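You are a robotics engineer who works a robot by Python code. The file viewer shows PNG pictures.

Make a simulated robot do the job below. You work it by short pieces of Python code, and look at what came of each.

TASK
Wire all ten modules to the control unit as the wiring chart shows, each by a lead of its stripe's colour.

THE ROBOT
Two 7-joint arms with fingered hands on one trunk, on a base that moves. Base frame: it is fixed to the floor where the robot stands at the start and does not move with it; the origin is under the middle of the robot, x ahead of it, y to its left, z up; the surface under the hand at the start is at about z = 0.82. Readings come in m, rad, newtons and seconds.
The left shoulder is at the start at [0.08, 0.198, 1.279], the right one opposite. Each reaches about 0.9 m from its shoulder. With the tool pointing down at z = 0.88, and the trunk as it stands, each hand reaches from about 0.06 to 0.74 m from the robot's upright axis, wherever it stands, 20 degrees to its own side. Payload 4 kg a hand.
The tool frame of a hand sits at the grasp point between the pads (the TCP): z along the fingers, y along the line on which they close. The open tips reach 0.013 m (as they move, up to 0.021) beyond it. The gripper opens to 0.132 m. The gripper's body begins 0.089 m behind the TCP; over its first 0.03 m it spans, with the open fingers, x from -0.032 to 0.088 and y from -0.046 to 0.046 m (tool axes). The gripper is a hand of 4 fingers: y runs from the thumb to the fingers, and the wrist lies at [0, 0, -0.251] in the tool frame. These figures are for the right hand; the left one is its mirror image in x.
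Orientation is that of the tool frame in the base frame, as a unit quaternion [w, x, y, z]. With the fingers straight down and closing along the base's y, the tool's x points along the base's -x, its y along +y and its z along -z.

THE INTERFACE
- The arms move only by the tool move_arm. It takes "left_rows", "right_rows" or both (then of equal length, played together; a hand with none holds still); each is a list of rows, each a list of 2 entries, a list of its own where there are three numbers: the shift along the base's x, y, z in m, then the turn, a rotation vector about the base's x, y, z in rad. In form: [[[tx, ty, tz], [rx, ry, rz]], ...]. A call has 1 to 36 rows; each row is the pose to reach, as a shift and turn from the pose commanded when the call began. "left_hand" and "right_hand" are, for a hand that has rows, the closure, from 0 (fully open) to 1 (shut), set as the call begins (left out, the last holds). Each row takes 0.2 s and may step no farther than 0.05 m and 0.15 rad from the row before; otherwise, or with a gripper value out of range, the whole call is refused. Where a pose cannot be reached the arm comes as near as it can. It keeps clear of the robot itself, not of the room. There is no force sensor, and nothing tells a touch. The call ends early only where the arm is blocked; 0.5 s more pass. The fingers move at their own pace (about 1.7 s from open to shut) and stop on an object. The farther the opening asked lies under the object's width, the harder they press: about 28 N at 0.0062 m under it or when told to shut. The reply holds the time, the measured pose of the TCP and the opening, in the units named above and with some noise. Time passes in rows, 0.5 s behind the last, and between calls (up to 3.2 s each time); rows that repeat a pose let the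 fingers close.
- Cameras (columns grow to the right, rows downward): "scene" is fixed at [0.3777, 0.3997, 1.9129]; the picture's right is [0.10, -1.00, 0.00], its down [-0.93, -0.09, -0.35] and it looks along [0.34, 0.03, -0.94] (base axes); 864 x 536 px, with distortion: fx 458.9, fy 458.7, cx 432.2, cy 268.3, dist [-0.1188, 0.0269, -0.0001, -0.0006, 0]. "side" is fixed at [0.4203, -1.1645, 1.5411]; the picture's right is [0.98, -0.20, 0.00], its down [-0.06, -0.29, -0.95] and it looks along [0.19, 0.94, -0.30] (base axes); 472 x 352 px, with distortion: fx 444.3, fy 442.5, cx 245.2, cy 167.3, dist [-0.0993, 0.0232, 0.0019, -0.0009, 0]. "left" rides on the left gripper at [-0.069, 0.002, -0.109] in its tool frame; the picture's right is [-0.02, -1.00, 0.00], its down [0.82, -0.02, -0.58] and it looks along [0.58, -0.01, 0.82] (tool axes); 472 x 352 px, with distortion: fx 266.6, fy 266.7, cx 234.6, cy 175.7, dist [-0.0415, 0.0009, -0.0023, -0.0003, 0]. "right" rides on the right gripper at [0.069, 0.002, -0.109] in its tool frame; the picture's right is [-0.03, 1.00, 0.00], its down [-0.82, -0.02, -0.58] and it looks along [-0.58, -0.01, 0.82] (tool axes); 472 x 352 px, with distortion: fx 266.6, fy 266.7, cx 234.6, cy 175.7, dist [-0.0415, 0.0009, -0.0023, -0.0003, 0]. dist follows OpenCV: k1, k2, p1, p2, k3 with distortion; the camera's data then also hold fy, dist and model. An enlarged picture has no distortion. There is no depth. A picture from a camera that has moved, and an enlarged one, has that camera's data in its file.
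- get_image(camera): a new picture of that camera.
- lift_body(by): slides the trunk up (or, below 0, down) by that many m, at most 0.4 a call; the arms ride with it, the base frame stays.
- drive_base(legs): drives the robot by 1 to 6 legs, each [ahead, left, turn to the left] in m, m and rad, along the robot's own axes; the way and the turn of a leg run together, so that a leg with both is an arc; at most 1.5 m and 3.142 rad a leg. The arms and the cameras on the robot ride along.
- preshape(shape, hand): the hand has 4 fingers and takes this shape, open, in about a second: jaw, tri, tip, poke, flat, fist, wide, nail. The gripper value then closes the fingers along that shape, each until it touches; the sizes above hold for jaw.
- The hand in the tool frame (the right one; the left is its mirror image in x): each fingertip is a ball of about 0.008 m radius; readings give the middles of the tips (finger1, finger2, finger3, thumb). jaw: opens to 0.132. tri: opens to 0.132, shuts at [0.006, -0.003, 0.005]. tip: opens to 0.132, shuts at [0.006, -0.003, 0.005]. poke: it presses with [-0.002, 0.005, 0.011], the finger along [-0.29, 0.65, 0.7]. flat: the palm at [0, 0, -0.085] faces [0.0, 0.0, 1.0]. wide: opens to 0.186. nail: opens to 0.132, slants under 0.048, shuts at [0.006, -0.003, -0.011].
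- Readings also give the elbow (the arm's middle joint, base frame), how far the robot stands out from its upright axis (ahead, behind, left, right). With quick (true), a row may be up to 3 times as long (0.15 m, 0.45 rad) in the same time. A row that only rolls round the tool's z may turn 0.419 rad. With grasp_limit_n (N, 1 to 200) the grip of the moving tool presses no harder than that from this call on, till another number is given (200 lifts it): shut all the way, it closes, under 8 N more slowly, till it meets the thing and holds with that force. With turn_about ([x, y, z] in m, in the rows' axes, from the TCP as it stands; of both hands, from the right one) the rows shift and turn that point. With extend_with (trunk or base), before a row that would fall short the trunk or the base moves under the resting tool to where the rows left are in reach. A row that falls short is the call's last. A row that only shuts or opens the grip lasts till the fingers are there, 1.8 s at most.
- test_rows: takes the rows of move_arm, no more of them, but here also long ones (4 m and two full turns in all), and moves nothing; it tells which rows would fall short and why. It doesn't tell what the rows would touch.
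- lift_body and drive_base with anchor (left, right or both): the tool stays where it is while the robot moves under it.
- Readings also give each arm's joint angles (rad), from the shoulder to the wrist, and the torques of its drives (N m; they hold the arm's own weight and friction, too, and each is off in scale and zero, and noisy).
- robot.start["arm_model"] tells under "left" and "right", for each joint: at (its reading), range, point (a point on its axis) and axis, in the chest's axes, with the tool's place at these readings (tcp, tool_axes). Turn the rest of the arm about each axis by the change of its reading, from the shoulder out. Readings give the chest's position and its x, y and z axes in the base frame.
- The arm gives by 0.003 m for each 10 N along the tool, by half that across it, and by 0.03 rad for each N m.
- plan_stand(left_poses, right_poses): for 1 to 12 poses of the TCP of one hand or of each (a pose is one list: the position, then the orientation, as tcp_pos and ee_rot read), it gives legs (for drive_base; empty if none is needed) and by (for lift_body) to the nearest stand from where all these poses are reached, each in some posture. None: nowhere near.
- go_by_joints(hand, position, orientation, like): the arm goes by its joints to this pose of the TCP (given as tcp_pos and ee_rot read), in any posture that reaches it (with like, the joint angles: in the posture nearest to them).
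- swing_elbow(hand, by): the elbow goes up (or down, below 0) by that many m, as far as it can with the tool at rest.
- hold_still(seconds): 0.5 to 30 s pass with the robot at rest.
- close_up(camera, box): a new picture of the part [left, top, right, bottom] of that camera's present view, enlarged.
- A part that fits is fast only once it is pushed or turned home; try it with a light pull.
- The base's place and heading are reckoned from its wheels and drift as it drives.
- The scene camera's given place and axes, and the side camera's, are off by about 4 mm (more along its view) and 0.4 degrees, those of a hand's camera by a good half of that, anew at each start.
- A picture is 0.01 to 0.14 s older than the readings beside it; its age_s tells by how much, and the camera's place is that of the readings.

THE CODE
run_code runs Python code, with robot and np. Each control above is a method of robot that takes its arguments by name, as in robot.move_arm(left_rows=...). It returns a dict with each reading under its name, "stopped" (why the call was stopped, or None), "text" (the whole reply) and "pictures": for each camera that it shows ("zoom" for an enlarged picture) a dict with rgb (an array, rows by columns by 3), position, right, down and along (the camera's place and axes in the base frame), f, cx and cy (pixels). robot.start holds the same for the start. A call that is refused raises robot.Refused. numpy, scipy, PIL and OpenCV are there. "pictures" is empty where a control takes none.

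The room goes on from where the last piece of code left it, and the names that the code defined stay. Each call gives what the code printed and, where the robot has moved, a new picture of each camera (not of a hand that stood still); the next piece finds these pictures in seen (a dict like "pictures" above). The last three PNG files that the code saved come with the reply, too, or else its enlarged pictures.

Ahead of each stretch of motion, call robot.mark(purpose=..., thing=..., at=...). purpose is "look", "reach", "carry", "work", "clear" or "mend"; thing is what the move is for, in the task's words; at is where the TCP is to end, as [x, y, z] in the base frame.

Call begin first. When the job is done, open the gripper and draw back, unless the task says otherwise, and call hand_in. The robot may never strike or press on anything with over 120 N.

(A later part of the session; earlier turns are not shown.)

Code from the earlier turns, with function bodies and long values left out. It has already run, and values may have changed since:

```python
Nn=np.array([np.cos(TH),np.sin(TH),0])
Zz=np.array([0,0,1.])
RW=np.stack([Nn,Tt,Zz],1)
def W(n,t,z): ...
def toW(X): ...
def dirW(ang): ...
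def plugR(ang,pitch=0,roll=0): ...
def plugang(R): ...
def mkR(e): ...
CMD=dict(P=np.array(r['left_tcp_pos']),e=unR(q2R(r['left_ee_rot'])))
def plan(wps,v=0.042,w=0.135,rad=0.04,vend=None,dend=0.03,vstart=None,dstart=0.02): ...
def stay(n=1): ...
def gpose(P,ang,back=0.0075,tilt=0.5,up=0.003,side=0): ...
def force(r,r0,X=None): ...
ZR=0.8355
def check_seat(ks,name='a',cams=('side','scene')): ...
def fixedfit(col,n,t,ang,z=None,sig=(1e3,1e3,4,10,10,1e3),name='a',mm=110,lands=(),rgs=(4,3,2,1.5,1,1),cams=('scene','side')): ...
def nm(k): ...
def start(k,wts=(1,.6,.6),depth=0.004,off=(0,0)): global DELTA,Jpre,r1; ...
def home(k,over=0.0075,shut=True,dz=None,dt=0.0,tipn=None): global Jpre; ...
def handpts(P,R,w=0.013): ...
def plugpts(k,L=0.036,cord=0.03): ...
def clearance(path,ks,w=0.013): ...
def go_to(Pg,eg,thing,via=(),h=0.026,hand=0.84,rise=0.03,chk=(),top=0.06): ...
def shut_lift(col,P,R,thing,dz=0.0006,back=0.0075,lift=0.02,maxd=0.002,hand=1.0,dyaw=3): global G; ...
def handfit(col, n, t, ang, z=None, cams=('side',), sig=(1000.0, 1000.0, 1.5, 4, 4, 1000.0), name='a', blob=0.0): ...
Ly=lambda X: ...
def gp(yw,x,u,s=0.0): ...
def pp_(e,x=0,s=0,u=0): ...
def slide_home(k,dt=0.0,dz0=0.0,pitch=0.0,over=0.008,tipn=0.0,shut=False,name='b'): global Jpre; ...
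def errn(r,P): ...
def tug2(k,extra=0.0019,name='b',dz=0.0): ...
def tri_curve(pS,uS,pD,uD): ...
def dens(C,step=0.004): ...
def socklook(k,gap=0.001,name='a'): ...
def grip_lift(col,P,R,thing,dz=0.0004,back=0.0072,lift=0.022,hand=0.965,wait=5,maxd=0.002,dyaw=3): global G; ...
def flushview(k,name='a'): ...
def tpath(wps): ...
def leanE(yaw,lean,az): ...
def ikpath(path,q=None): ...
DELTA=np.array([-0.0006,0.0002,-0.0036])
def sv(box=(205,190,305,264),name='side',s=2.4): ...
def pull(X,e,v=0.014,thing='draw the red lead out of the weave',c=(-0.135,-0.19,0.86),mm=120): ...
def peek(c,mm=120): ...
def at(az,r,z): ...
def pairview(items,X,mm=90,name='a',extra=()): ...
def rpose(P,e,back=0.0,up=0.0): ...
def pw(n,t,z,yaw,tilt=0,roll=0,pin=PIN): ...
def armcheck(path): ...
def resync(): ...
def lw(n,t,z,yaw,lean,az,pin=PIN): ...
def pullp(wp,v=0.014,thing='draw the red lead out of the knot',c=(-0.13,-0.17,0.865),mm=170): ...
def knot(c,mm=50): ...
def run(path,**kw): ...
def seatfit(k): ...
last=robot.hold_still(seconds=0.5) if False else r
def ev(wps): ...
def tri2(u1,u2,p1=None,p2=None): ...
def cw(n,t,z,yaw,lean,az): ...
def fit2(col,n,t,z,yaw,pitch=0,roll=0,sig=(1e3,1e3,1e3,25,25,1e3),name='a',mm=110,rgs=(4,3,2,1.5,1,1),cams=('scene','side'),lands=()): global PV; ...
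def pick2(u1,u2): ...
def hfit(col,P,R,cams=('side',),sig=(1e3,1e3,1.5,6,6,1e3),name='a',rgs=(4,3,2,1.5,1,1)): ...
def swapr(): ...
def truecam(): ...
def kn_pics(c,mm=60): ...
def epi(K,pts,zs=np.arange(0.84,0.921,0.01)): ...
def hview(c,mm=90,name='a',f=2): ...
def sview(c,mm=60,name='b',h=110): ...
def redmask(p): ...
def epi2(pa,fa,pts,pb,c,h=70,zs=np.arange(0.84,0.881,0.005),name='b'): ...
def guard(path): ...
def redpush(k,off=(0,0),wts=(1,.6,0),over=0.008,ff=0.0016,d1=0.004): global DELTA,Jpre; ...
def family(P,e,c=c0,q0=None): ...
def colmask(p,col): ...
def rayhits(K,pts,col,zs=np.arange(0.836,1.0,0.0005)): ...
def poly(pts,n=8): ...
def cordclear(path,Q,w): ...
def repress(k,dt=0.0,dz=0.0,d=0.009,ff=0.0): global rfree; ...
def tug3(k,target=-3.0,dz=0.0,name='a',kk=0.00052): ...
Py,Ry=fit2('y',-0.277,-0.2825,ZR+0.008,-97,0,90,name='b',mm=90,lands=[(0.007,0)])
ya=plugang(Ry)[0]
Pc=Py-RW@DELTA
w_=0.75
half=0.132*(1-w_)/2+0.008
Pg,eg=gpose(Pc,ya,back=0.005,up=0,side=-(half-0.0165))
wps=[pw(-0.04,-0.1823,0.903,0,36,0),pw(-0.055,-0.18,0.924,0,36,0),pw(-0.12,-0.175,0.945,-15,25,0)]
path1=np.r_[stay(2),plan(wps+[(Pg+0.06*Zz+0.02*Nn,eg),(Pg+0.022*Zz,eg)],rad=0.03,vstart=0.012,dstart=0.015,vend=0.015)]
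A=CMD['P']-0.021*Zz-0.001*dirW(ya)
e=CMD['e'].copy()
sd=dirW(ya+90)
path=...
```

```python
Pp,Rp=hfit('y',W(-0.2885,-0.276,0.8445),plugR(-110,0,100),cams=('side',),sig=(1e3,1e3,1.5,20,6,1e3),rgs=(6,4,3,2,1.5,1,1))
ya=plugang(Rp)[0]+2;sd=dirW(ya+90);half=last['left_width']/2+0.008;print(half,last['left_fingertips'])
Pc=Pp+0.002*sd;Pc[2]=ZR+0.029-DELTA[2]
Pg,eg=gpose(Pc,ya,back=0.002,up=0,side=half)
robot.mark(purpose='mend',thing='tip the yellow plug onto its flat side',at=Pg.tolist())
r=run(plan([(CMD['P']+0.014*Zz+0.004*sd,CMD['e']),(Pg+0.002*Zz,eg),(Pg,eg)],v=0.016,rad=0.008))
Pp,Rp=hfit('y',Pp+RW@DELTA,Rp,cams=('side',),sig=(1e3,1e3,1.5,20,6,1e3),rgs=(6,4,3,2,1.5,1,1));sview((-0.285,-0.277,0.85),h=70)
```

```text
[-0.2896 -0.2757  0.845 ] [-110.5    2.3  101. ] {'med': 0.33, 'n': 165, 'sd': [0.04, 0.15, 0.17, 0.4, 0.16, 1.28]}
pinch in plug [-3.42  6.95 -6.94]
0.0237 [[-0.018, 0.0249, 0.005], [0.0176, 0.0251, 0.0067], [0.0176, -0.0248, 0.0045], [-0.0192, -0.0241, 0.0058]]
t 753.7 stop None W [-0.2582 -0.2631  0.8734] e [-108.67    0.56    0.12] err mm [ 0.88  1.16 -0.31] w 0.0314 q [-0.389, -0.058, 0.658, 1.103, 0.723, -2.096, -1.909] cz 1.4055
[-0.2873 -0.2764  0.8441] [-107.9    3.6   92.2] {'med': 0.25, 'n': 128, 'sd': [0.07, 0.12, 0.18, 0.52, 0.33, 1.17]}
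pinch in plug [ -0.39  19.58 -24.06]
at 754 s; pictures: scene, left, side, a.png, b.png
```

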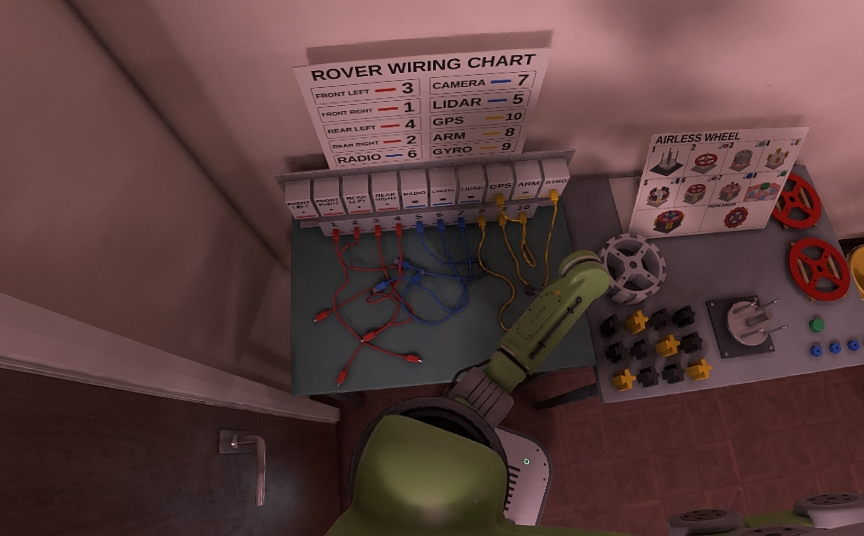

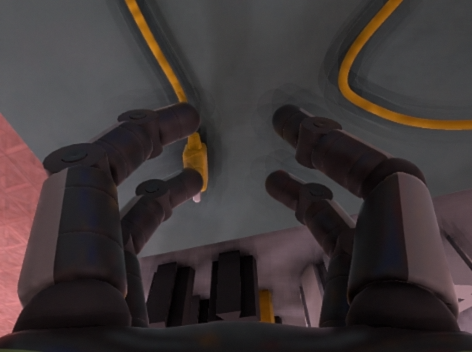

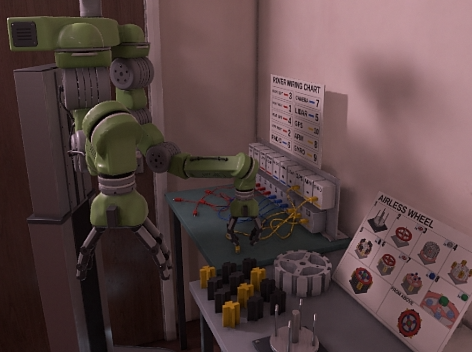

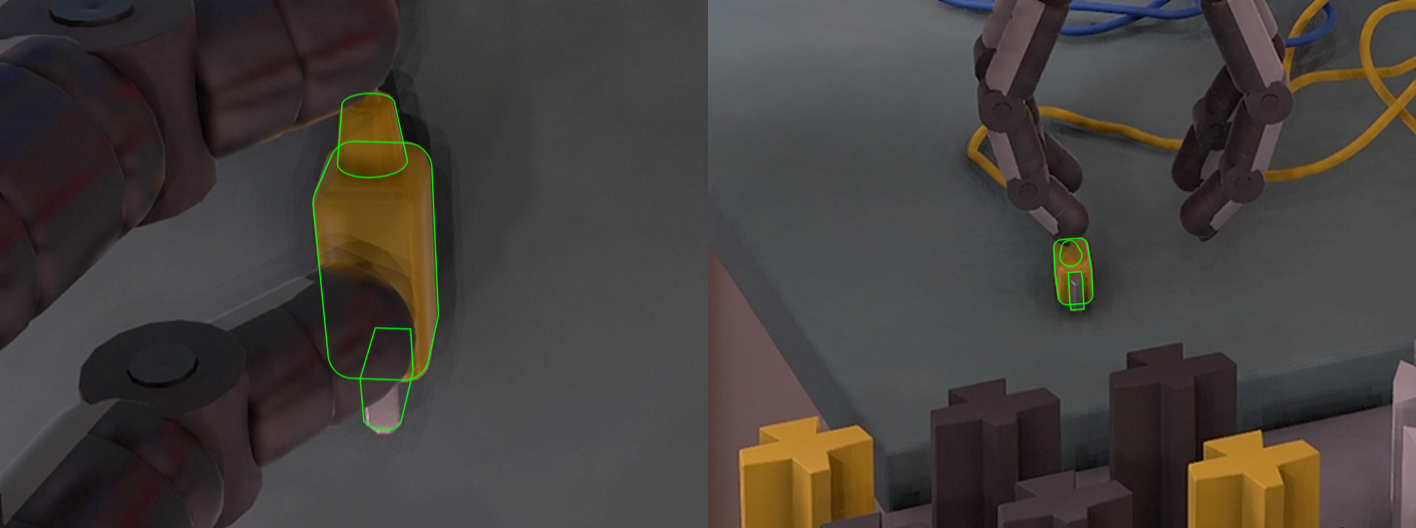

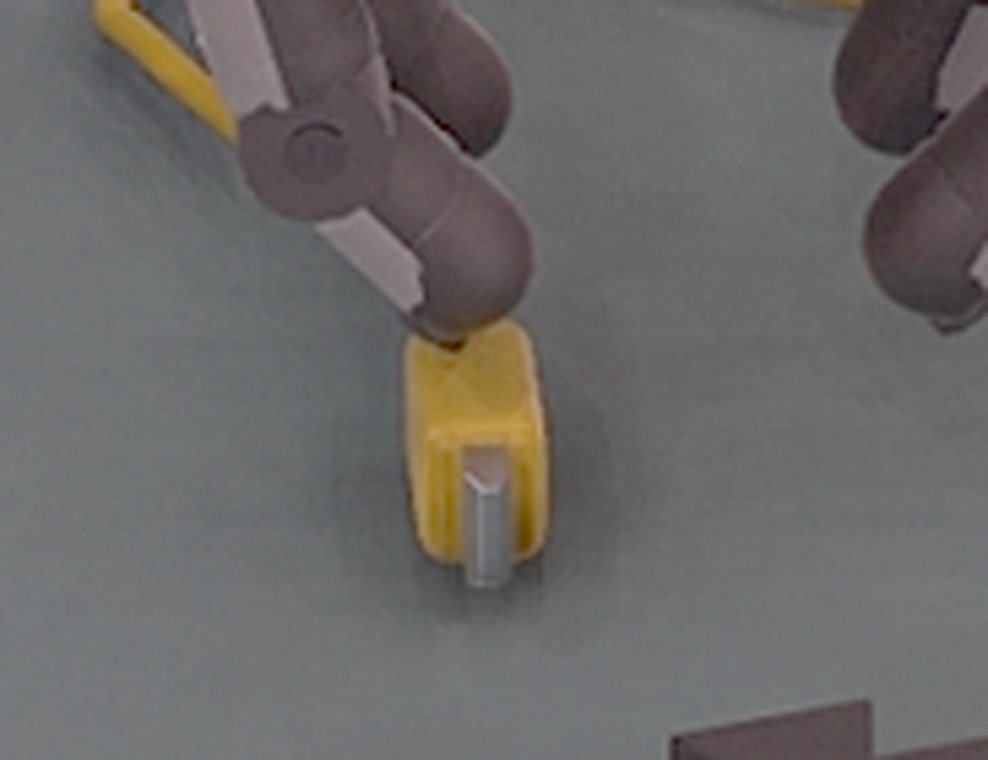

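```python
A=CMD['P'].copy();e=CMD['e'].copy();sd=dirW(e[0]+90);A0=A.copy()
st=[(0.5,-3),(0.3,-5),(-3,-4.6),(-7,-4.3),(-12,-4.7),(-17,-6),(-22,-8.6)]
robot.mark(purpose='work',thing='roll the yellow plug onto its flat side',at=(A+st[-1][0]*1e-3*sd+st[-1][1]*1e-3*Zz).tolist())
r0=last;r=run(np.array([np.r_[A+a*1e-3*sd+b*1e-3*Zz,e] for a,b in st]));print(force(r,r0),r['left_fingertips'])
hview((-0.298,-0.273,0.843),80);sview((-0.295,-0.277,0.85),h=70)
```

```text
t 755.5 stop None W [-0.2785 -0.2553  0.8657] e [-108.67    0.56    0.12] err mm [1.46 1.9  0.59] w 0.0318 q [-0.415, -0.131, 0.67, 1.157, 0.716, -2.084, -1.89] cz 1.4055
(array([ 0.3,  0.2, -1.6]), 4.4) [[-0.018, 0.0249, 0.005], [0.0176, 0.0251, 0.0067], [0.0176, -0.0248, 0.0045], [-0.0192, -0.0241, 0.0058]]
at 755 s; pictures: scene, left, side, a.png, b.png
```

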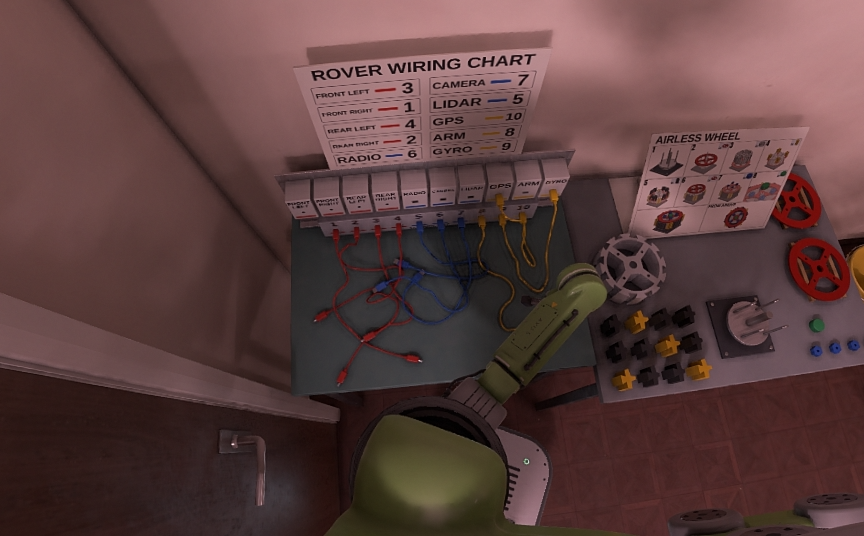

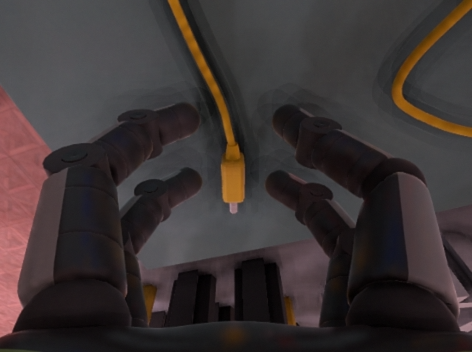

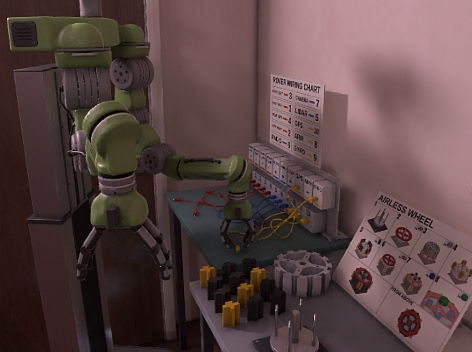

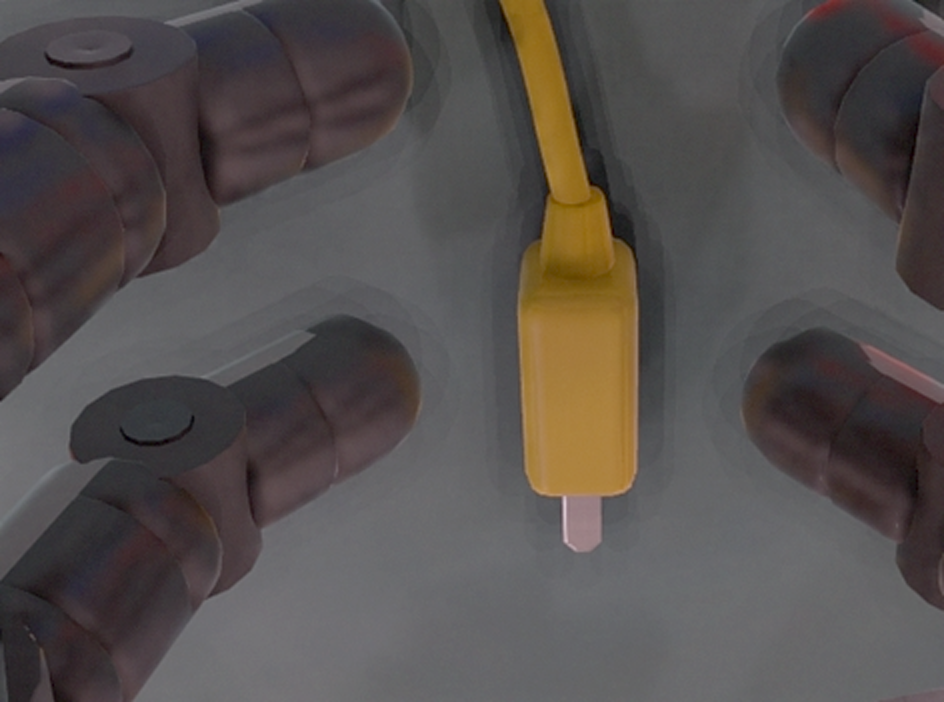

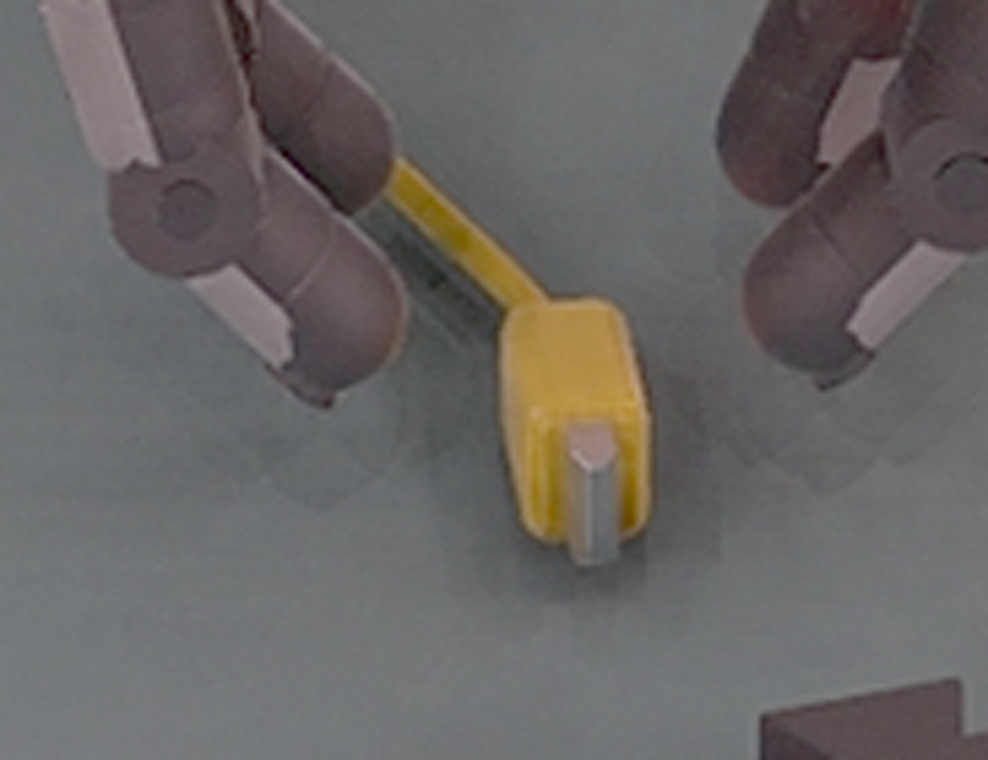

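```python
st=[(-16,-4),(-7,-1),(1.5,-1),(2.5,-4),(2.5,-6.8),(0,-6.8),(-4,-6.5),(-8,-6.3),(-11,-6.4)]
robot.mark(purpose='mend',thing='roll the yellow plug onto its flat side',at=(A0+st[-1][0]*1e-3*sd+st[-1][1]*1e-3*Zz).tolist())
r0=last;r=run(np.array([np.r_[A0+a*1e-3*sd+b*1e-3*Zz,e] for a,b in st]));print(force(r,r0),r['left_fingertips'])
hview((-0.295,-0.273,0.843),80);sview((-0.295,-0.277,0.85),h=70)
```

```text
t 757.8 stop None W [-0.2676 -0.2594  0.8678] e [-108.67    0.65    0.04] err mm [1.93 1.28 0.49] w 0.0325 q [-0.401, -0.093, 0.663, 1.122, 0.717, -2.082, -1.906] cz 1.4055
(array([0.2, 0.4, 1.2]), 1.9) [[-0.018, 0.0249, 0.005], [0.0184, 0.0277, 0.0057], [0.0176, -0.0248, 0.0045], [-0.0192, -0.0241, 0.0058]]
at 758 s; pictures: scene, left, side, a.png, b.png
```

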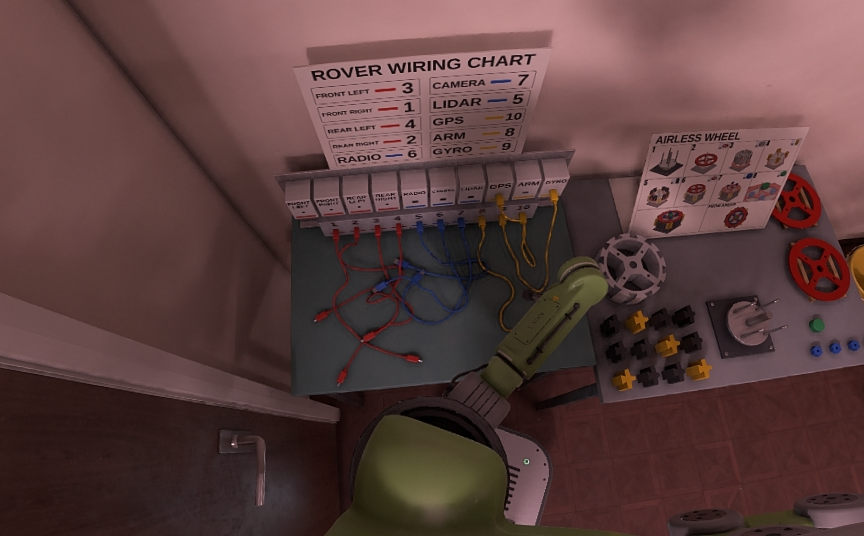

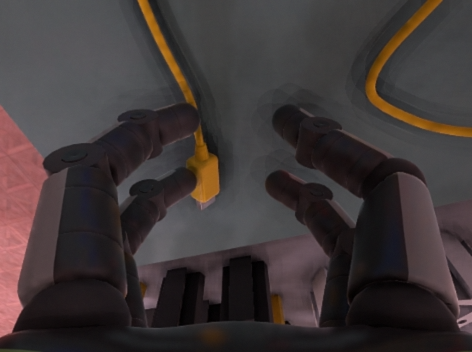

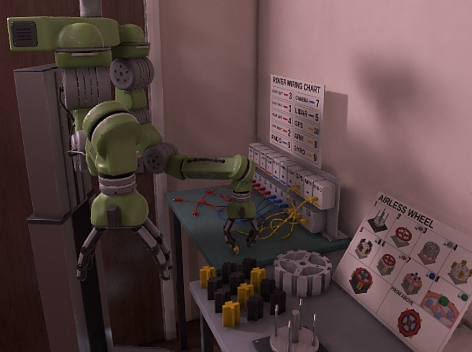

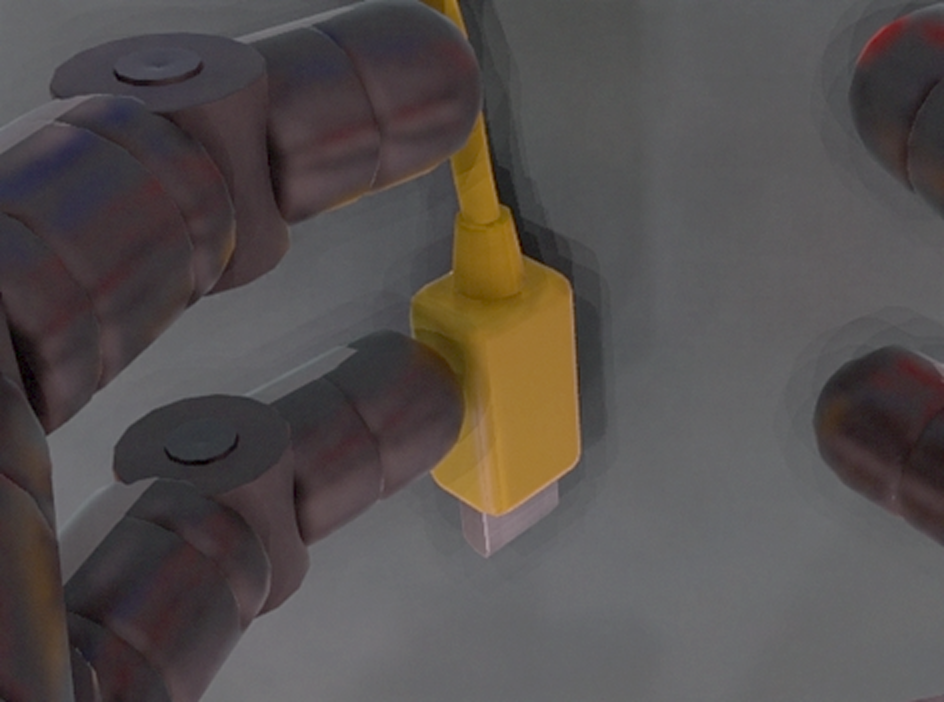

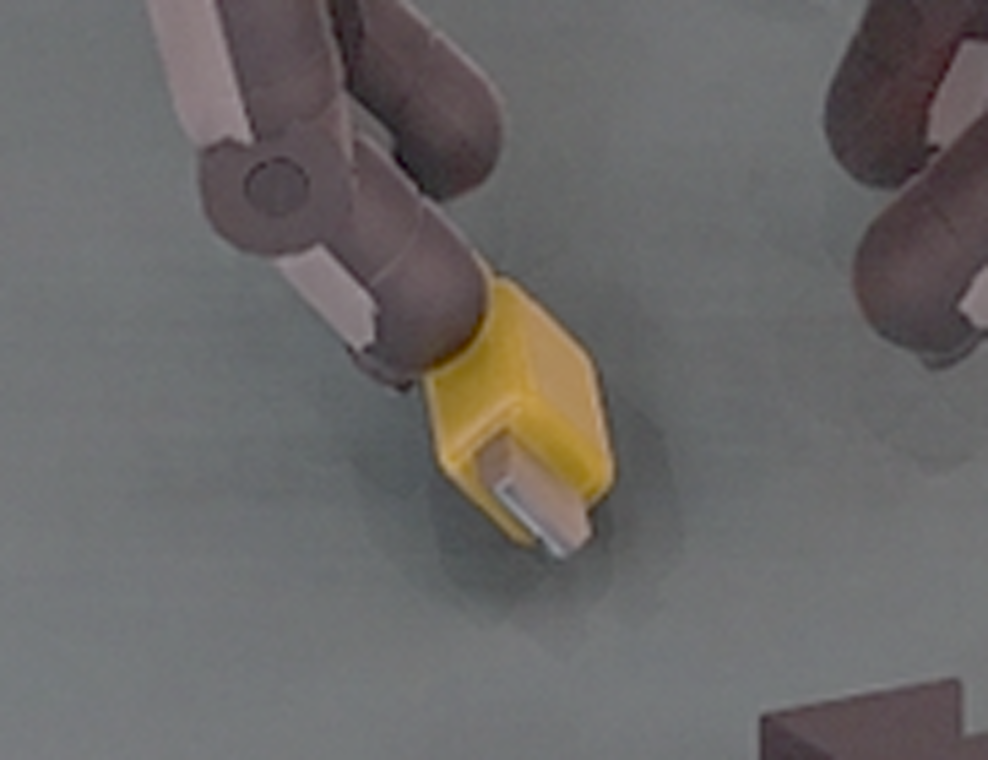

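```python
e0=CMD['e'].copy();B0=A0+mkR(e0)@np.array([0.018,0.0248,0.005])
sg=1 if (mkR(e0+[0,0,8])@np.array([0,1,0]))[2]>0 else -1;print(sg)
def bp(a,zc,h,rl):
    e=e0+[0,0,sg*rl];return np.r_[B0+a*1e-3*sd+(zc-27.7)*1e-3*Zz-mkR(e)@np.array([0.018,h,0.005]),e]
h=0.0166
rows=np.array([bp(-11.5,21.3,h,0),bp(-13.5,20.3,h,2),bp(-16.5,18.5,h,4),bp(-19.5,16,h,6),bp(-22,13.2,h,8)])
robot.mark(purpose='work',thing='roll the yellow plug onto its flat side',at=rows[-1,:3].tolist())
r=run(rows,hand=0.87);print(r['left_fingertips'])
hview((-0.298,-0.273,0.843),80);sview((-0.295,-0.277,0.85),h=70)
```

```text
-1
t 759.4 stop None W [-0.2859 -0.2527  0.8563] e [-108.58    0.35   -8.1 ] err mm [ 1.3   2.1  -0.55] w 0.0175 q [-0.382, -0.042, 0.668, 1.004, 0.841, -2.18, -1.861] cz 1.4056
[[-0.0178, 0.0158, 0.0051], [0.0182, 0.0176, 0.0044], [0.018, -0.0168, 0.0059], [-0.0189, -0.0176, 0.005]]
at 759 s; pictures: scene, left, side, a.png, b.png
```

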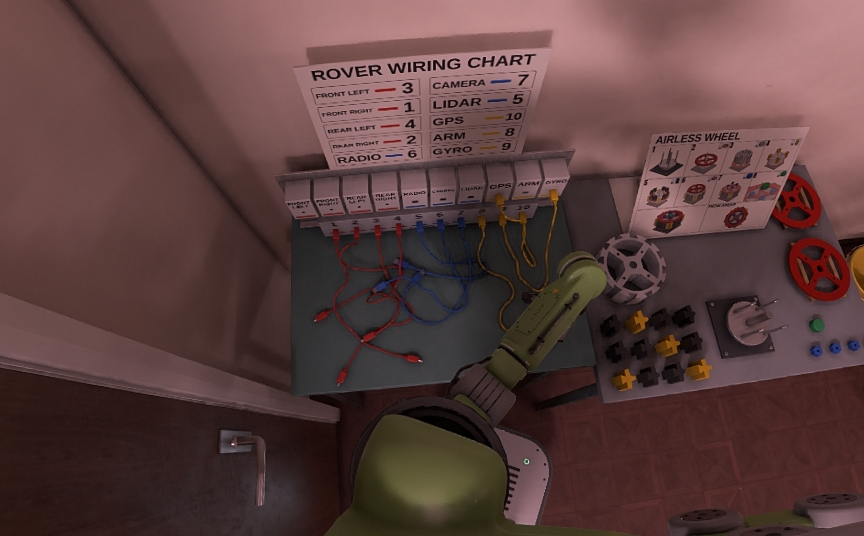

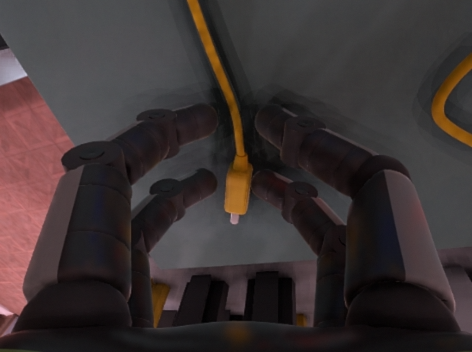

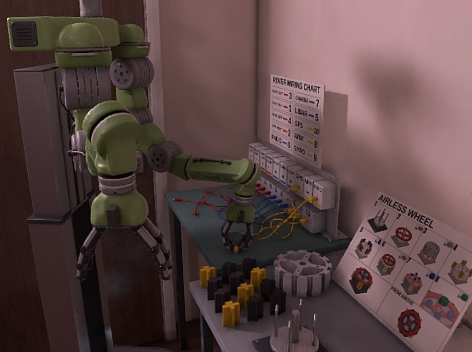

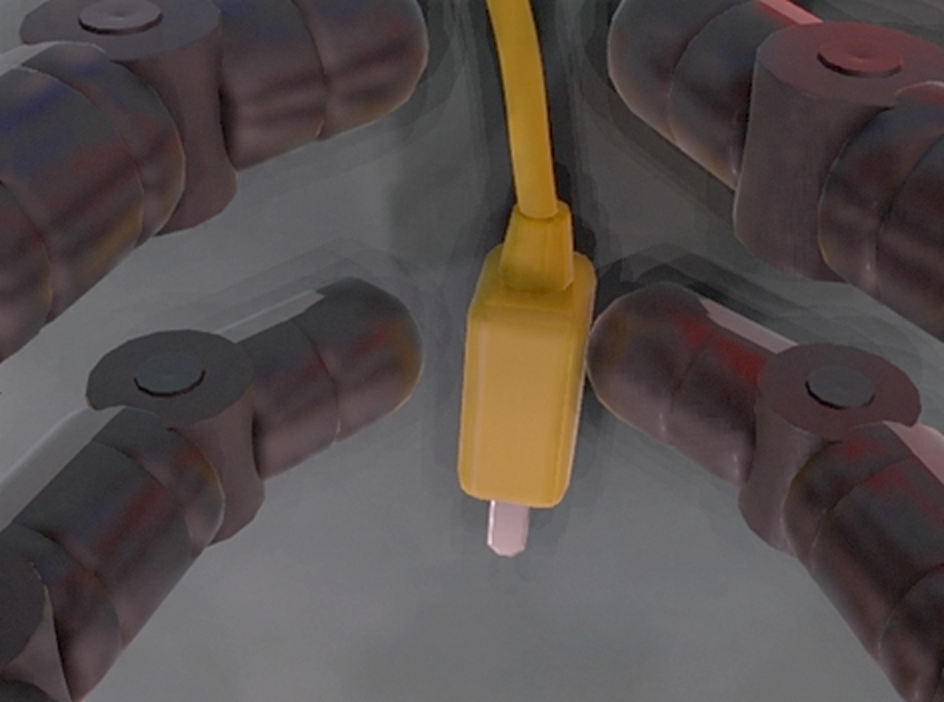

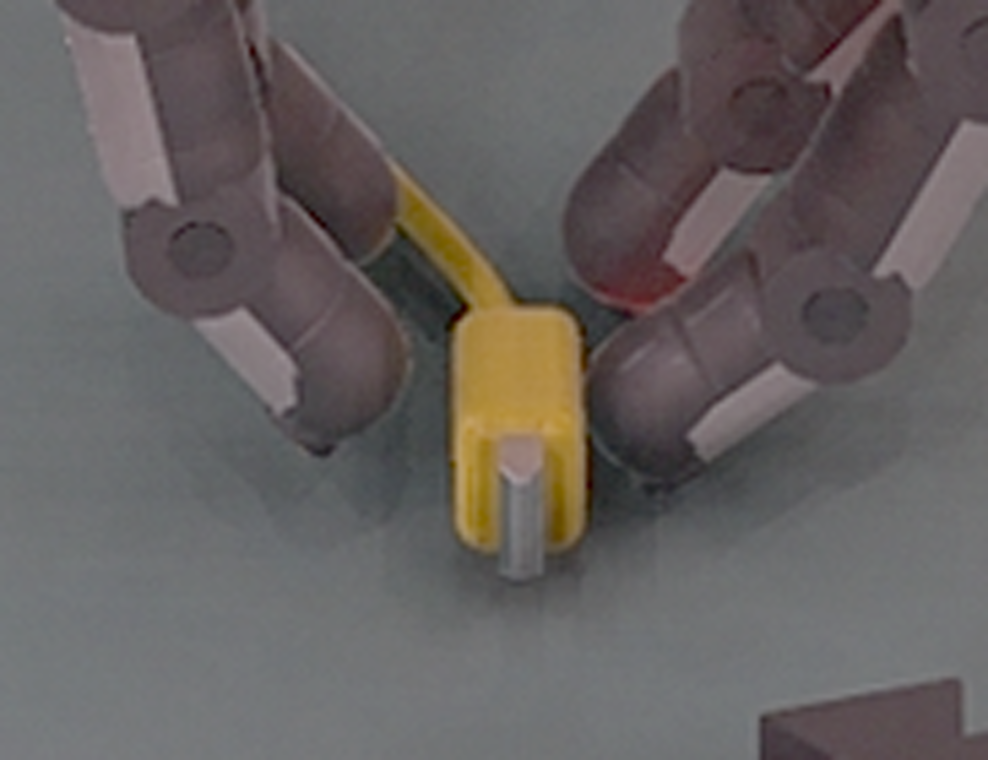

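```python
Pp,Rp=hfit('y',W(-0.294,-0.274,0.844),plugR(-112,0,90),cams=('side',),sig=(1e3,1e3,1.5,20,6,1e3),rgs=(6,4,3,2,1.5,1,1))
ya=plugang(Rp)[0]+1;sd=dirW(ya+90)
Pc=Pp+0.001*sd;Pc[2]=ZR+0.0285-DELTA[2]
Pg,eg=gpose(Pc,ya,back=0.0065,up=0,side=0.011)
robot.mark(purpose='mend',thing='roll the yellow plug onto its flat side',at=Pg.tolist())
r=run(plan([(CMD['P']+0.019*Zz+0.002*sd,CMD['e']+[0,0,4])],v=0.012),quiet=True)
r=run(np.r_[plan([(Pg,eg)],v=0.008),stay(0)],hand=1.0)
Pp,Rp=hfit('y',Pp+RW@DELTA,Rp,cams=('side',),sig=(1e3,1e3,1.5,20,6,1e3),rgs=(6,4,3,2,1.5,1,1));sview((-0.292,-0.275,0.85),h=70);print(last['left_fingertips'])
```

```text
[-0.2928 -0.2765  0.8446] [-111.1    3.2   90.1] {'med': 0.37, 'n': 169, 'sd': [0.07, 0.14, 0.16, 0.4, 0.17, 1.06]}
pinch in plug [ -3.89  20.05 -28.27]
t 761.2 stop None W [-0.2716 -0.2558  0.8734] e [-110.05    0.34   -0.14] err mm [1.58 1.13 0.19] w 0.0022 q [-0.405, -0.122, 0.693, 1.141, 0.731, -2.114, -1.911] cz 1.4055
[-0.2927 -0.2766  0.8441] [-112.3    3.9   91.2] {'med': 0.41, 'n': 102, 'sd': [0.08, 0.15, 0.2, 0.53, 0.36, 1.53]}
pinch in plug [ -5.67  20.13 -12.02]
[[-0.018, 0.0098, 0.0053], [0.018, 0.0085, 0.0046], [0.0185, -0.0119, 0.0052], [-0.0187, -0.0072, 0.0047]]
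at 761 s; pictures: scene, left, side, a.png, b.png
```

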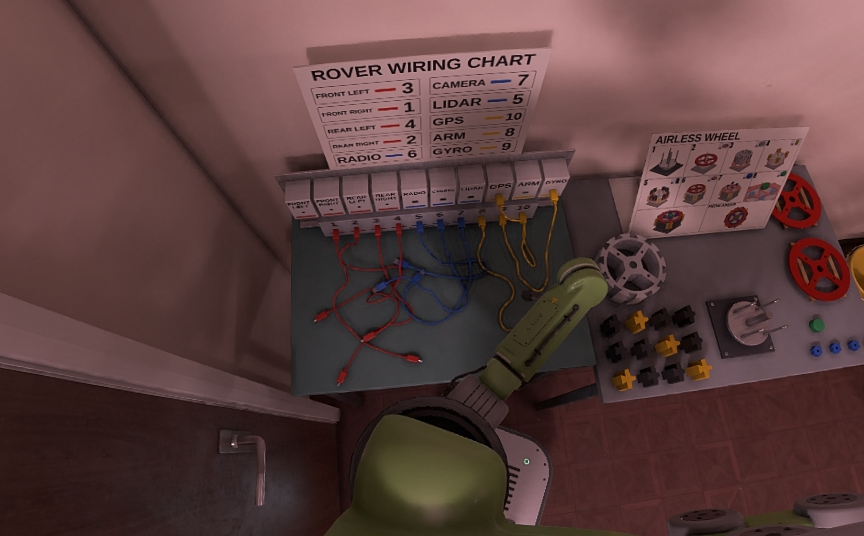

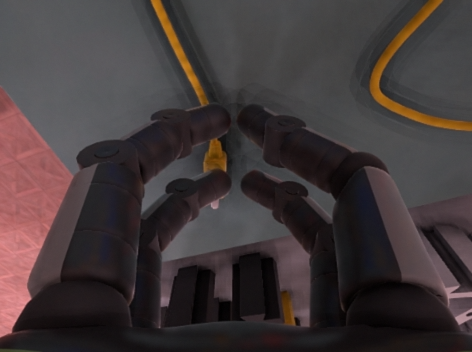

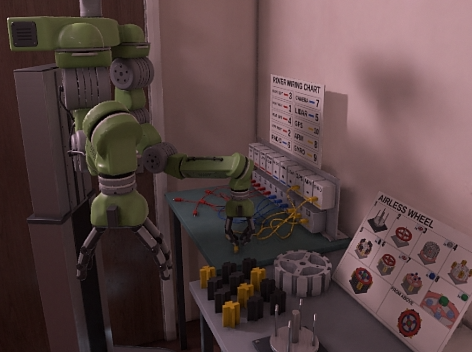

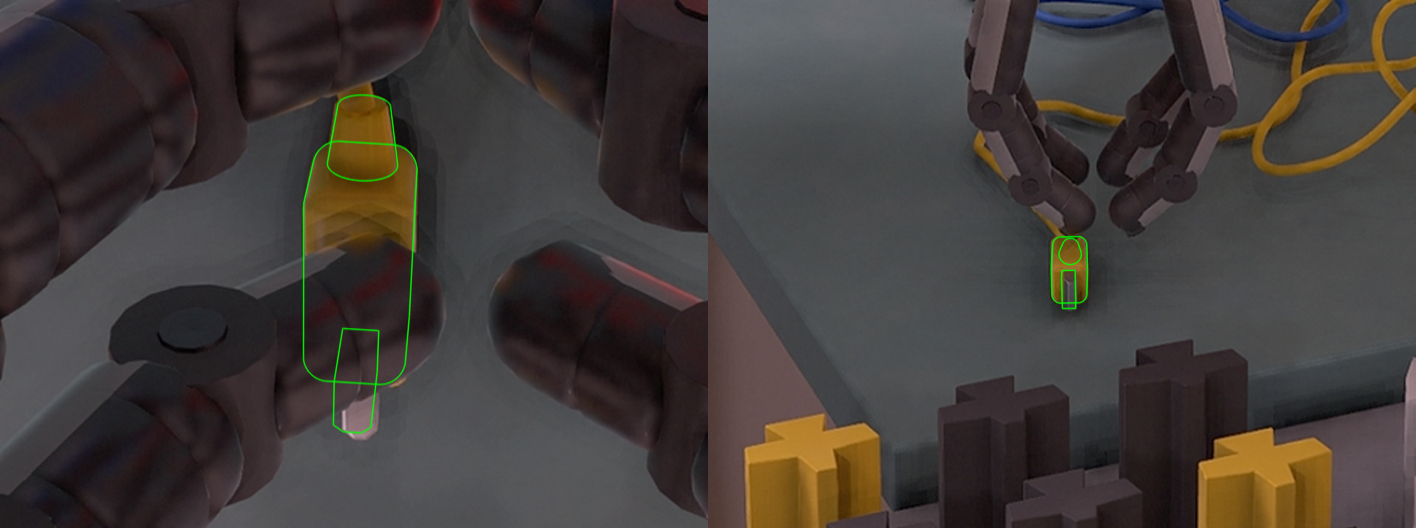

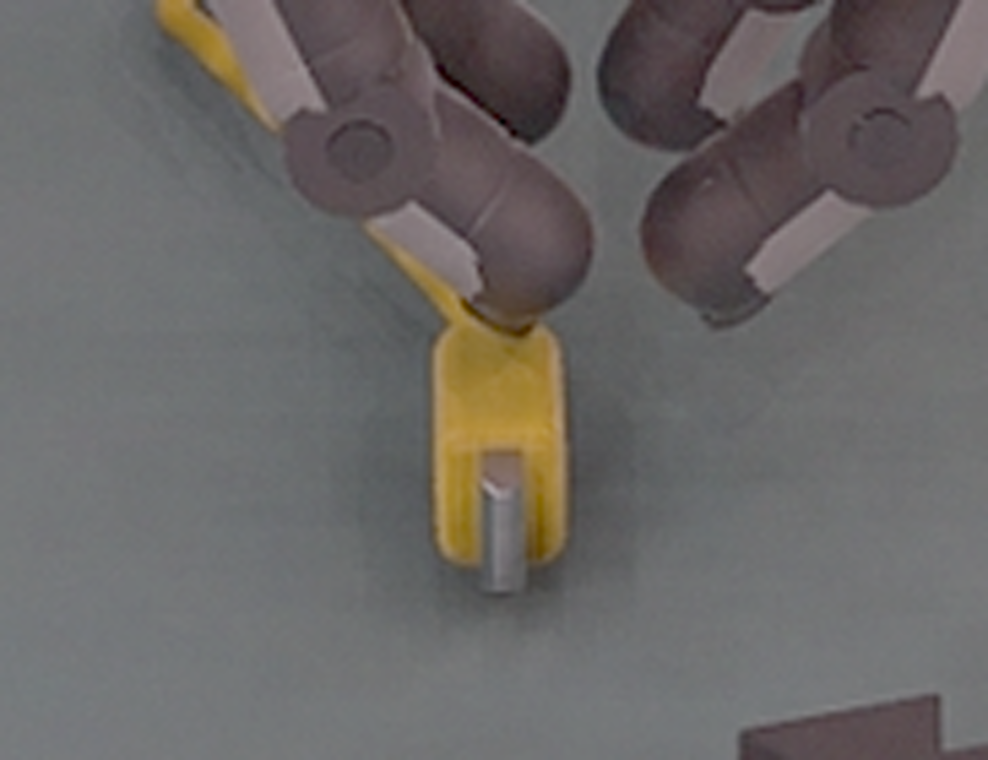

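```python
A1=CMD['P'].copy();e=CMD['e'].copy();sd=dirW(e[0]+90)
def xp(x,z): return np.r_[A1+(x-12)*1e-3*sd+(z-28.2)*1e-3*Zz,e]
rows=np.array([xp(10.8,27),xp(10.3,24.5),xp(10,22.0),xp(6,22.9),xp(1,23.4),xp(-4,23.1),xp(-8,22.2)])
robot.mark(purpose='work',thing='roll the yellow plug onto its flat side',at=xp(-16,18.8)[:3].tolist())
r0=last;r=run(rows);print(force(r,r0),r['left_fingertips'])
sview((-0.297,-0.275,0.85),h=70)
```

```text
t 762.9 stop None W [-0.2891 -0.2488  0.8681] e [-110.05    0.41   -0.05] err mm [2.88 1.2  0.89] w 0.0002 q [-0.428, -0.19, 0.709, 1.19, 0.728, -2.107, -1.892] cz 1.4056
(array([-1.4,  0.7, -0.3]), 0.5) [[-0.018, 0.0059, 0.0055], [0.0177, 0.0029, 0.0034], [0.0179, -0.0057, 0.0046], [-0.0192, -0.0032, 0.0041]]
at 763 s; pictures: scene, left, side, b.png
```

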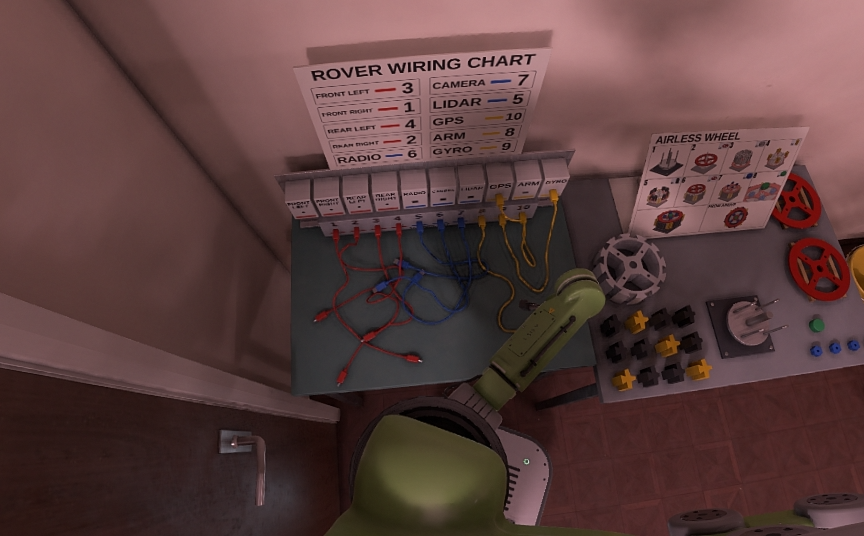

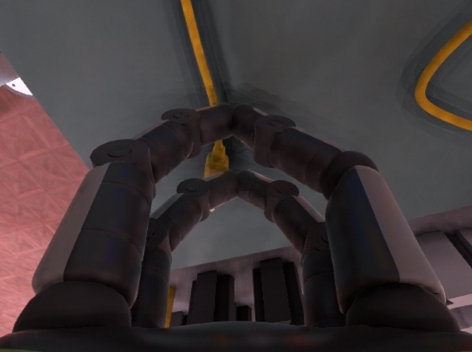

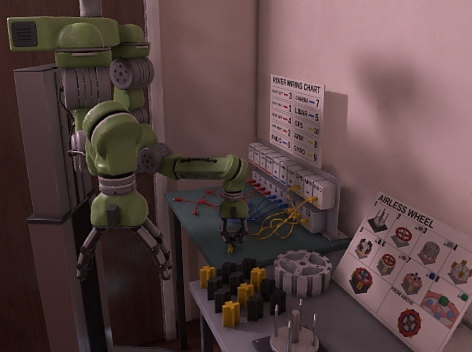

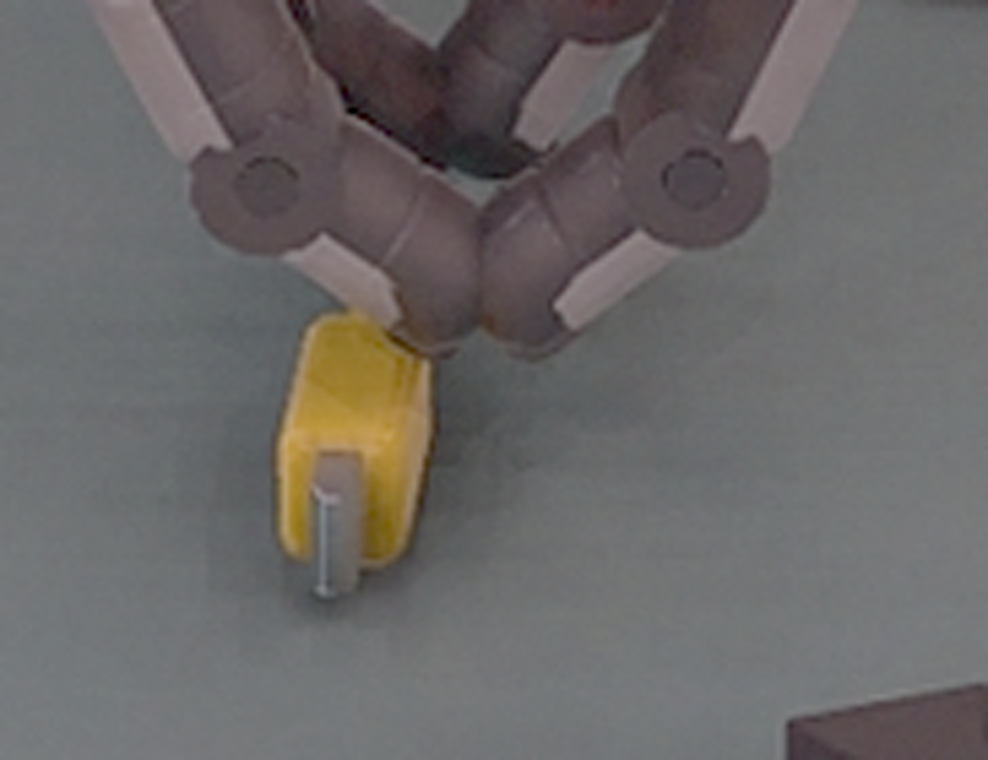

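```python
import math
def sim2d(path,rc=3.2,mut=0.35,muf=1.0,kt=0.015,kfx=1.0,kfz=1.5,steps=2500,th0=0.0,log=False):
    # path: list of (xL,zL,xR,zR) ball targets in mm; plug starts upright at x=0; th>0 = top toward -x
    a,b=6.4,8.05;x,z,th=0.0,b,0.0;B=[[path[0][0],path[0][1]],[path[0][2],path[0][3]]];kc=6.0;st={};out=[];h=0.035;I=70.0
    for p0,p1 in zip(path[:-1],path[1:]):
        for s in range(steps):
            u=(s+1)/steps;T=[p0[i]+(p1[i]-p0[i])*u for i in range(4)];c,sn=math.cos(th),math.sin(th)
            Fx,Fz,M=-0.002*x,-0.1,-kt*(math.degrees(th)-th0);FB=[[kfx*(T[0]-B[0][0]),kfz*(T[1]-B[0][1])],[kfx*(T[2]-B[1][0]),kfz*(T[3]-B[1][1])]];cons=[]
            for i,(sx,sz) in enumerate(((1,1),(1,-1),(-1,1),(-1,-1))):
                px=c*sx*(a-rc)-sn*sz*(b-rc);pz=sn*sx*(a-rc)+c*sz*(b-rc);d=rc-(z+pz)
                if d>0: cons.append((i,px,pz-rc,0.0,1.0,d,mut,None))
            for j in (0,1):
                dx,dz=B[j][0]-x,B[j][1]-z;lx,lz=c*dx+sn*dz,-sn*dx+c*dz;qx,qz=max(-(a-rc),min(a-rc,lx)),max(-(b-rc),min(b-rc,lz));L=math.hypot(lx-qx,lz-qz)+1e-9;d=8+rc-L
                if d>0:
                    nx,nz=(lx-qx)/L,(lz-qz)/L;cx,cz=qx+rc*nx,qz+rc*nz;cons.append((4+j,c*cx-sn*cz,sn*cx+c*cz,-(c*nx-sn*nz),-(sn*nx+c*nz),d,muf,j))
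                if B[j][1]<8: FB[j][1]+=kc*(8-B[j][1])
            new={}
            for key,px,pz,nx,nz,d,mu,j in cons:
                N=kc*d;tx,tz=nz,-nx;S=max(-mu*N,min(mu*N,st.get(key,0.0)));fx,fz=N*nx+S*tx,N*nz+S*tz;Fx+=fx;Fz+=fz;M+=px*fz-pz*fx;new[key]=S
                if j is not None: FB[j][0]-=fx;FB[j][1]-=fz
            vx,vz,w=h*Fx,h*Fz,h*M/I;vb=[[h*f[0],h*f[1]] for f in FB]
            for key,px,pz,nx,nz,d,mu,j in cons:
                rx,rz=vx-w*pz,vz+w*px
                if j is not None: rx-=vb[j][0];rz-=vb[j][1]
                new[key]-=0.6*kc*(rx*nz-rz*nx)
            st=new;x+=vx;z+=vz;th+=w
            for j in (0,1): B[j][0]+=vb[j][0];B[j][1]+=vb[j][1]
        out.append((round(math.degrees(th)),round(x,1)))
    return out
def man(sp=27.2,x0=1.0,zp=21.7,xe=-15.0,ze=22.2,zl=9.2,sq=1.0):
    def both(xh,zh,zl_=zl): return (xh,zh,xh+math.sqrt(sp**2-(zh-zl_)**2),zl_)
    P=[both(x0,26,12),both(x0,zp),both(x0-6,zp+0.8),both(xe,ze)];xr=P[-1][2]
    for i,zh in enumerate((19.5,16,12,8.6)):
        xr_=xr-sq*(i+1);P.append((xr_-math.sqrt(sp**2-(zh-zl)**2),zh,xr_,zl if i<3 else 8.6))
    return P+[P[-1]]
import time;t0=time.time()
# check the model against what was seen: attempt 2+3 and the corner press
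seen23=[(2.5,26,60,26),(2.5,21,60,21),(-4,21.3,60,21),(-11,21.3,60,21),(-16.5,18.5,16.5,16),(-22,13.2,10.5,8.5),(-22,13.2,10.5,8.5)]
seen4=[(6,27,15,27),(5.3,22,14.7,22),(-3.7,23.4,5.7,23.4),(-12.7,22.2,-3.3,22.2)]
for rc,mut in ((3.2,0.3),(3.2,0.4),(0.8,0.4),(0.8,0.6)):
    print(rc,mut,'23',sim2d(seen23,rc,mut),'4',sim2d(seen4,rc,mut));print('    new',sim2d(man(),rc,mut))
print(time.time()-t0)
```

```text
3.2 0.3 23 [(-2, 0.2), (18, -2.8), (47, -6.9), (82, -3.5), (35, -5.6), (34, -5.7)] 4 [(-1, 0.1), (1, -8.6), (2, -17.0)]
    new [(0, 0.1), (18, -2.7), (54, -8.1), (76, -8.3), (91, -8.4), (101, -9.4), (143, -10.8), (171, -9.0)]
3.2 0.4 23 [(-2, 0.2), (18, -2.8), (47, -6.9), (91, -5.3), (78, -5.8), (65, -6.4)] 4 [(-1, 0.1), (29, -4.4), (63, -9.4)]
    new [(0, 0.1), (18, -2.7), (54, -8.1), (74, -8.5), (91, -8.5), (101, -9.4), (132, -11.4), (170, -9.1)]
0.8 0.4 23 [(-1, 0.1), (3, -4.3), (3, -11.2), (10, -14.3), (34, -17.6), (36, -17.8)] 4 [(-1, 0.1), (0, -8.5), (1, -16.8)]
    new [(0, 0.0), (16, -2.6), (50, -8.2), (80, -7.8), (91, -7.9), (94, -8.3), (91, -8.0), (91, -8.0)]
0.8 0.6 23 [(-1, 0.1), (14, -2.4), (41, -6.6), (75, -10.4), (120, -10.3), (123, -10.7)] 4 [(-1, 0.1), (17, -4.9), (55, -10.7)]
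    new [(0, 0.0), (16, -2.6), (50, -8.2), (65, -10.1), (91, -8.0), (94, -8.4), (91, -8.1), (91, -8.1)]
2.110827684402466
at 763 s; pictures: none, as the robot has not moved
```

```python
def man2(sp=29.2,x0=1.0,zp=21.7,xe=-15.0,ze=22.2,zl=9.2,sq=0.0,zh1=14.0,sp2=33.2,ex=0,ez=0):
    def both(xh,zh,zl_=zl): return (xh,zh,xh+math.sqrt(sp**2-(zh-zl_)**2),zl_)
    P=[both(x0,26,12),both(x0,zp),both(x0-6,zp+0.8),both(xe,ze)];xr=P[-1][2]
    for i,zh in enumerate(np.linspace(ze,zh1,4)[1:]):
        xr_=xr-sq*(i+1);P.append((xr_-math.sqrt(sp**2-(zh-zl)**2),zh,xr_,zl))
    L=np.array(P[-1]);c=(L[:2]+L[2:])/2;d=(L[2:]-L[:2])/sp
    P.append(tuple(np.r_[c-d*sp2/2,c+d*sp2/2]));P.append(P[-1]);P.append((c[0]-sp2/2,8.6,c[0]+sp2/2,8.6));P.append(P[-1]);P.append((c[0]-8,8.6,c[0]+8,8.6))
    return [tuple(np.array(p)+[ex,ez,ex,ez]) for p in P]
rng_=np.random.default_rng(1)
cases=[dict(rc=rng_.choice([3.2,3.2,2.2,0.8]),mut=rng_.uniform(.25,.42),muf=rng_.uniform(.7,1.4),kt=rng_.uniform(.008,.03),kfx=rng_.uniform(.7,2),kfz=rng_.uniform(1,3)) for _ in range(10)];errs=rng_.uniform(-0.9,0.9,(10,2))
for kw in [dict(sp=29.2,sq=0,zh1=14),dict(sp=29.2,sq=0.7,zh1=14),dict(sp=29.2,sq=0.7,zh1=16),dict(sp=27.2,sq=0,zh1=16),dict(sp=29.2,sq=1.2,zh1=12),dict(sp=28.2,sq=0.5,zh1=15,xe=-16)]:
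    res=[sim2d(man2(ex=e_[0],ez=e_[1],**kw),steps=1500,**c_) for c_,e_ in zip(cases,errs)]
    print(kw);print('  at 45',[r_[2][0] for r_ in res]);print('  low  ',[r_[5][0] for r_ in res]);print('  cage ',[r_[9][0] for r_ in res]);print('  end  ',[r_[-1][0] for r_ in res])
```

```text
{'sp': 29.2, 'sq': 0, 'zh1': 14}
  at 45 [53, 53, 2, 52, 53, 59, 53, 2, 53, 50]
  low   [94, 100, 6, 93, 95, 102, 98, 5, 98, 92]
  cage  [135, 145, 10, 74, 139, 77, 140, 9, 137, 148]
  end   [143, 153, -7, 85, 156, 81, 156, -10, 141, 170]
{'sp': 29.2, 'sq': 0.7, 'zh1': 14}
  at 45 [53, 53, 2, 52, 53, 59, 53, 2, 53, 50]
  low   [92, 108, 9, 92, 101, 110, 104, 8, 103, 93]
  cage  [10, 145, 17, 74, 139, 76, 140, 13, 137, 166]
  end   [4, 153, -3, 85, 156, 80, 156, -7, 141, 177]
{'sp': 29.2, 'sq': 0.7, 'zh1': 16}
  at 45 [53, 53, 2, 52, 53, 59, 53, 2, 53, 50]
  low   [91, 97, 8, 91, 94, 98, 96, 6, 94, 91]
  cage  [9, 145, 14, 74, 139, 138, 140, 8, 137, 148]
  end   [4, 153, -4, 85, 156, 142, 156, -11, 141, 170]
{'sp': 27.2, 'sq': 0, 'zh1': 16}
  at 45 [52, 53, 2, 51, 53, 56, 53, 2, 53, 49]
  low   [89, 91, 5, 89, 90, 91, 90, 4, 90, 89]
  cage  [10, 145, 12, 74, 139, 138, 140, 7, 70, 109]
  end   [4, 153, -5, 85, 156, 142, 156, -11, 74, 94]
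{'sp': 29.2, 'sq': 1.2, 'zh1': 12}
  at 45 [53, 53, 2, 52, 53, 59, 53, 2, 53, 50]
  low   [92, 145, 15, 93, 112, 139, 121, 11, 129, 97]
  cage  [68, 144, 28, 74, 139, 130, 149, 18, 70, 86]
  end   [75, 153, 0, 85, 156, 132, 168, -4, 74, 89]
{'sp': 28.2, 'sq': 0.5, 'zh1': 15, 'xe': -16}
  at 45 [56, 57, 2, 55, 56, 63, 56, 2, 56, 53]
  low   [92, 95, 8, 91, 94, 94, 95, 7, 94, 91]
  cage  [10, 145, 17, 74, 139, 138, 140, 9, 137, 148]
  end   [4, 153, -3, 85, 156, 142, 156, -10, 141, 170]
at 763 s; pictures: none, as the robot has not moved
```

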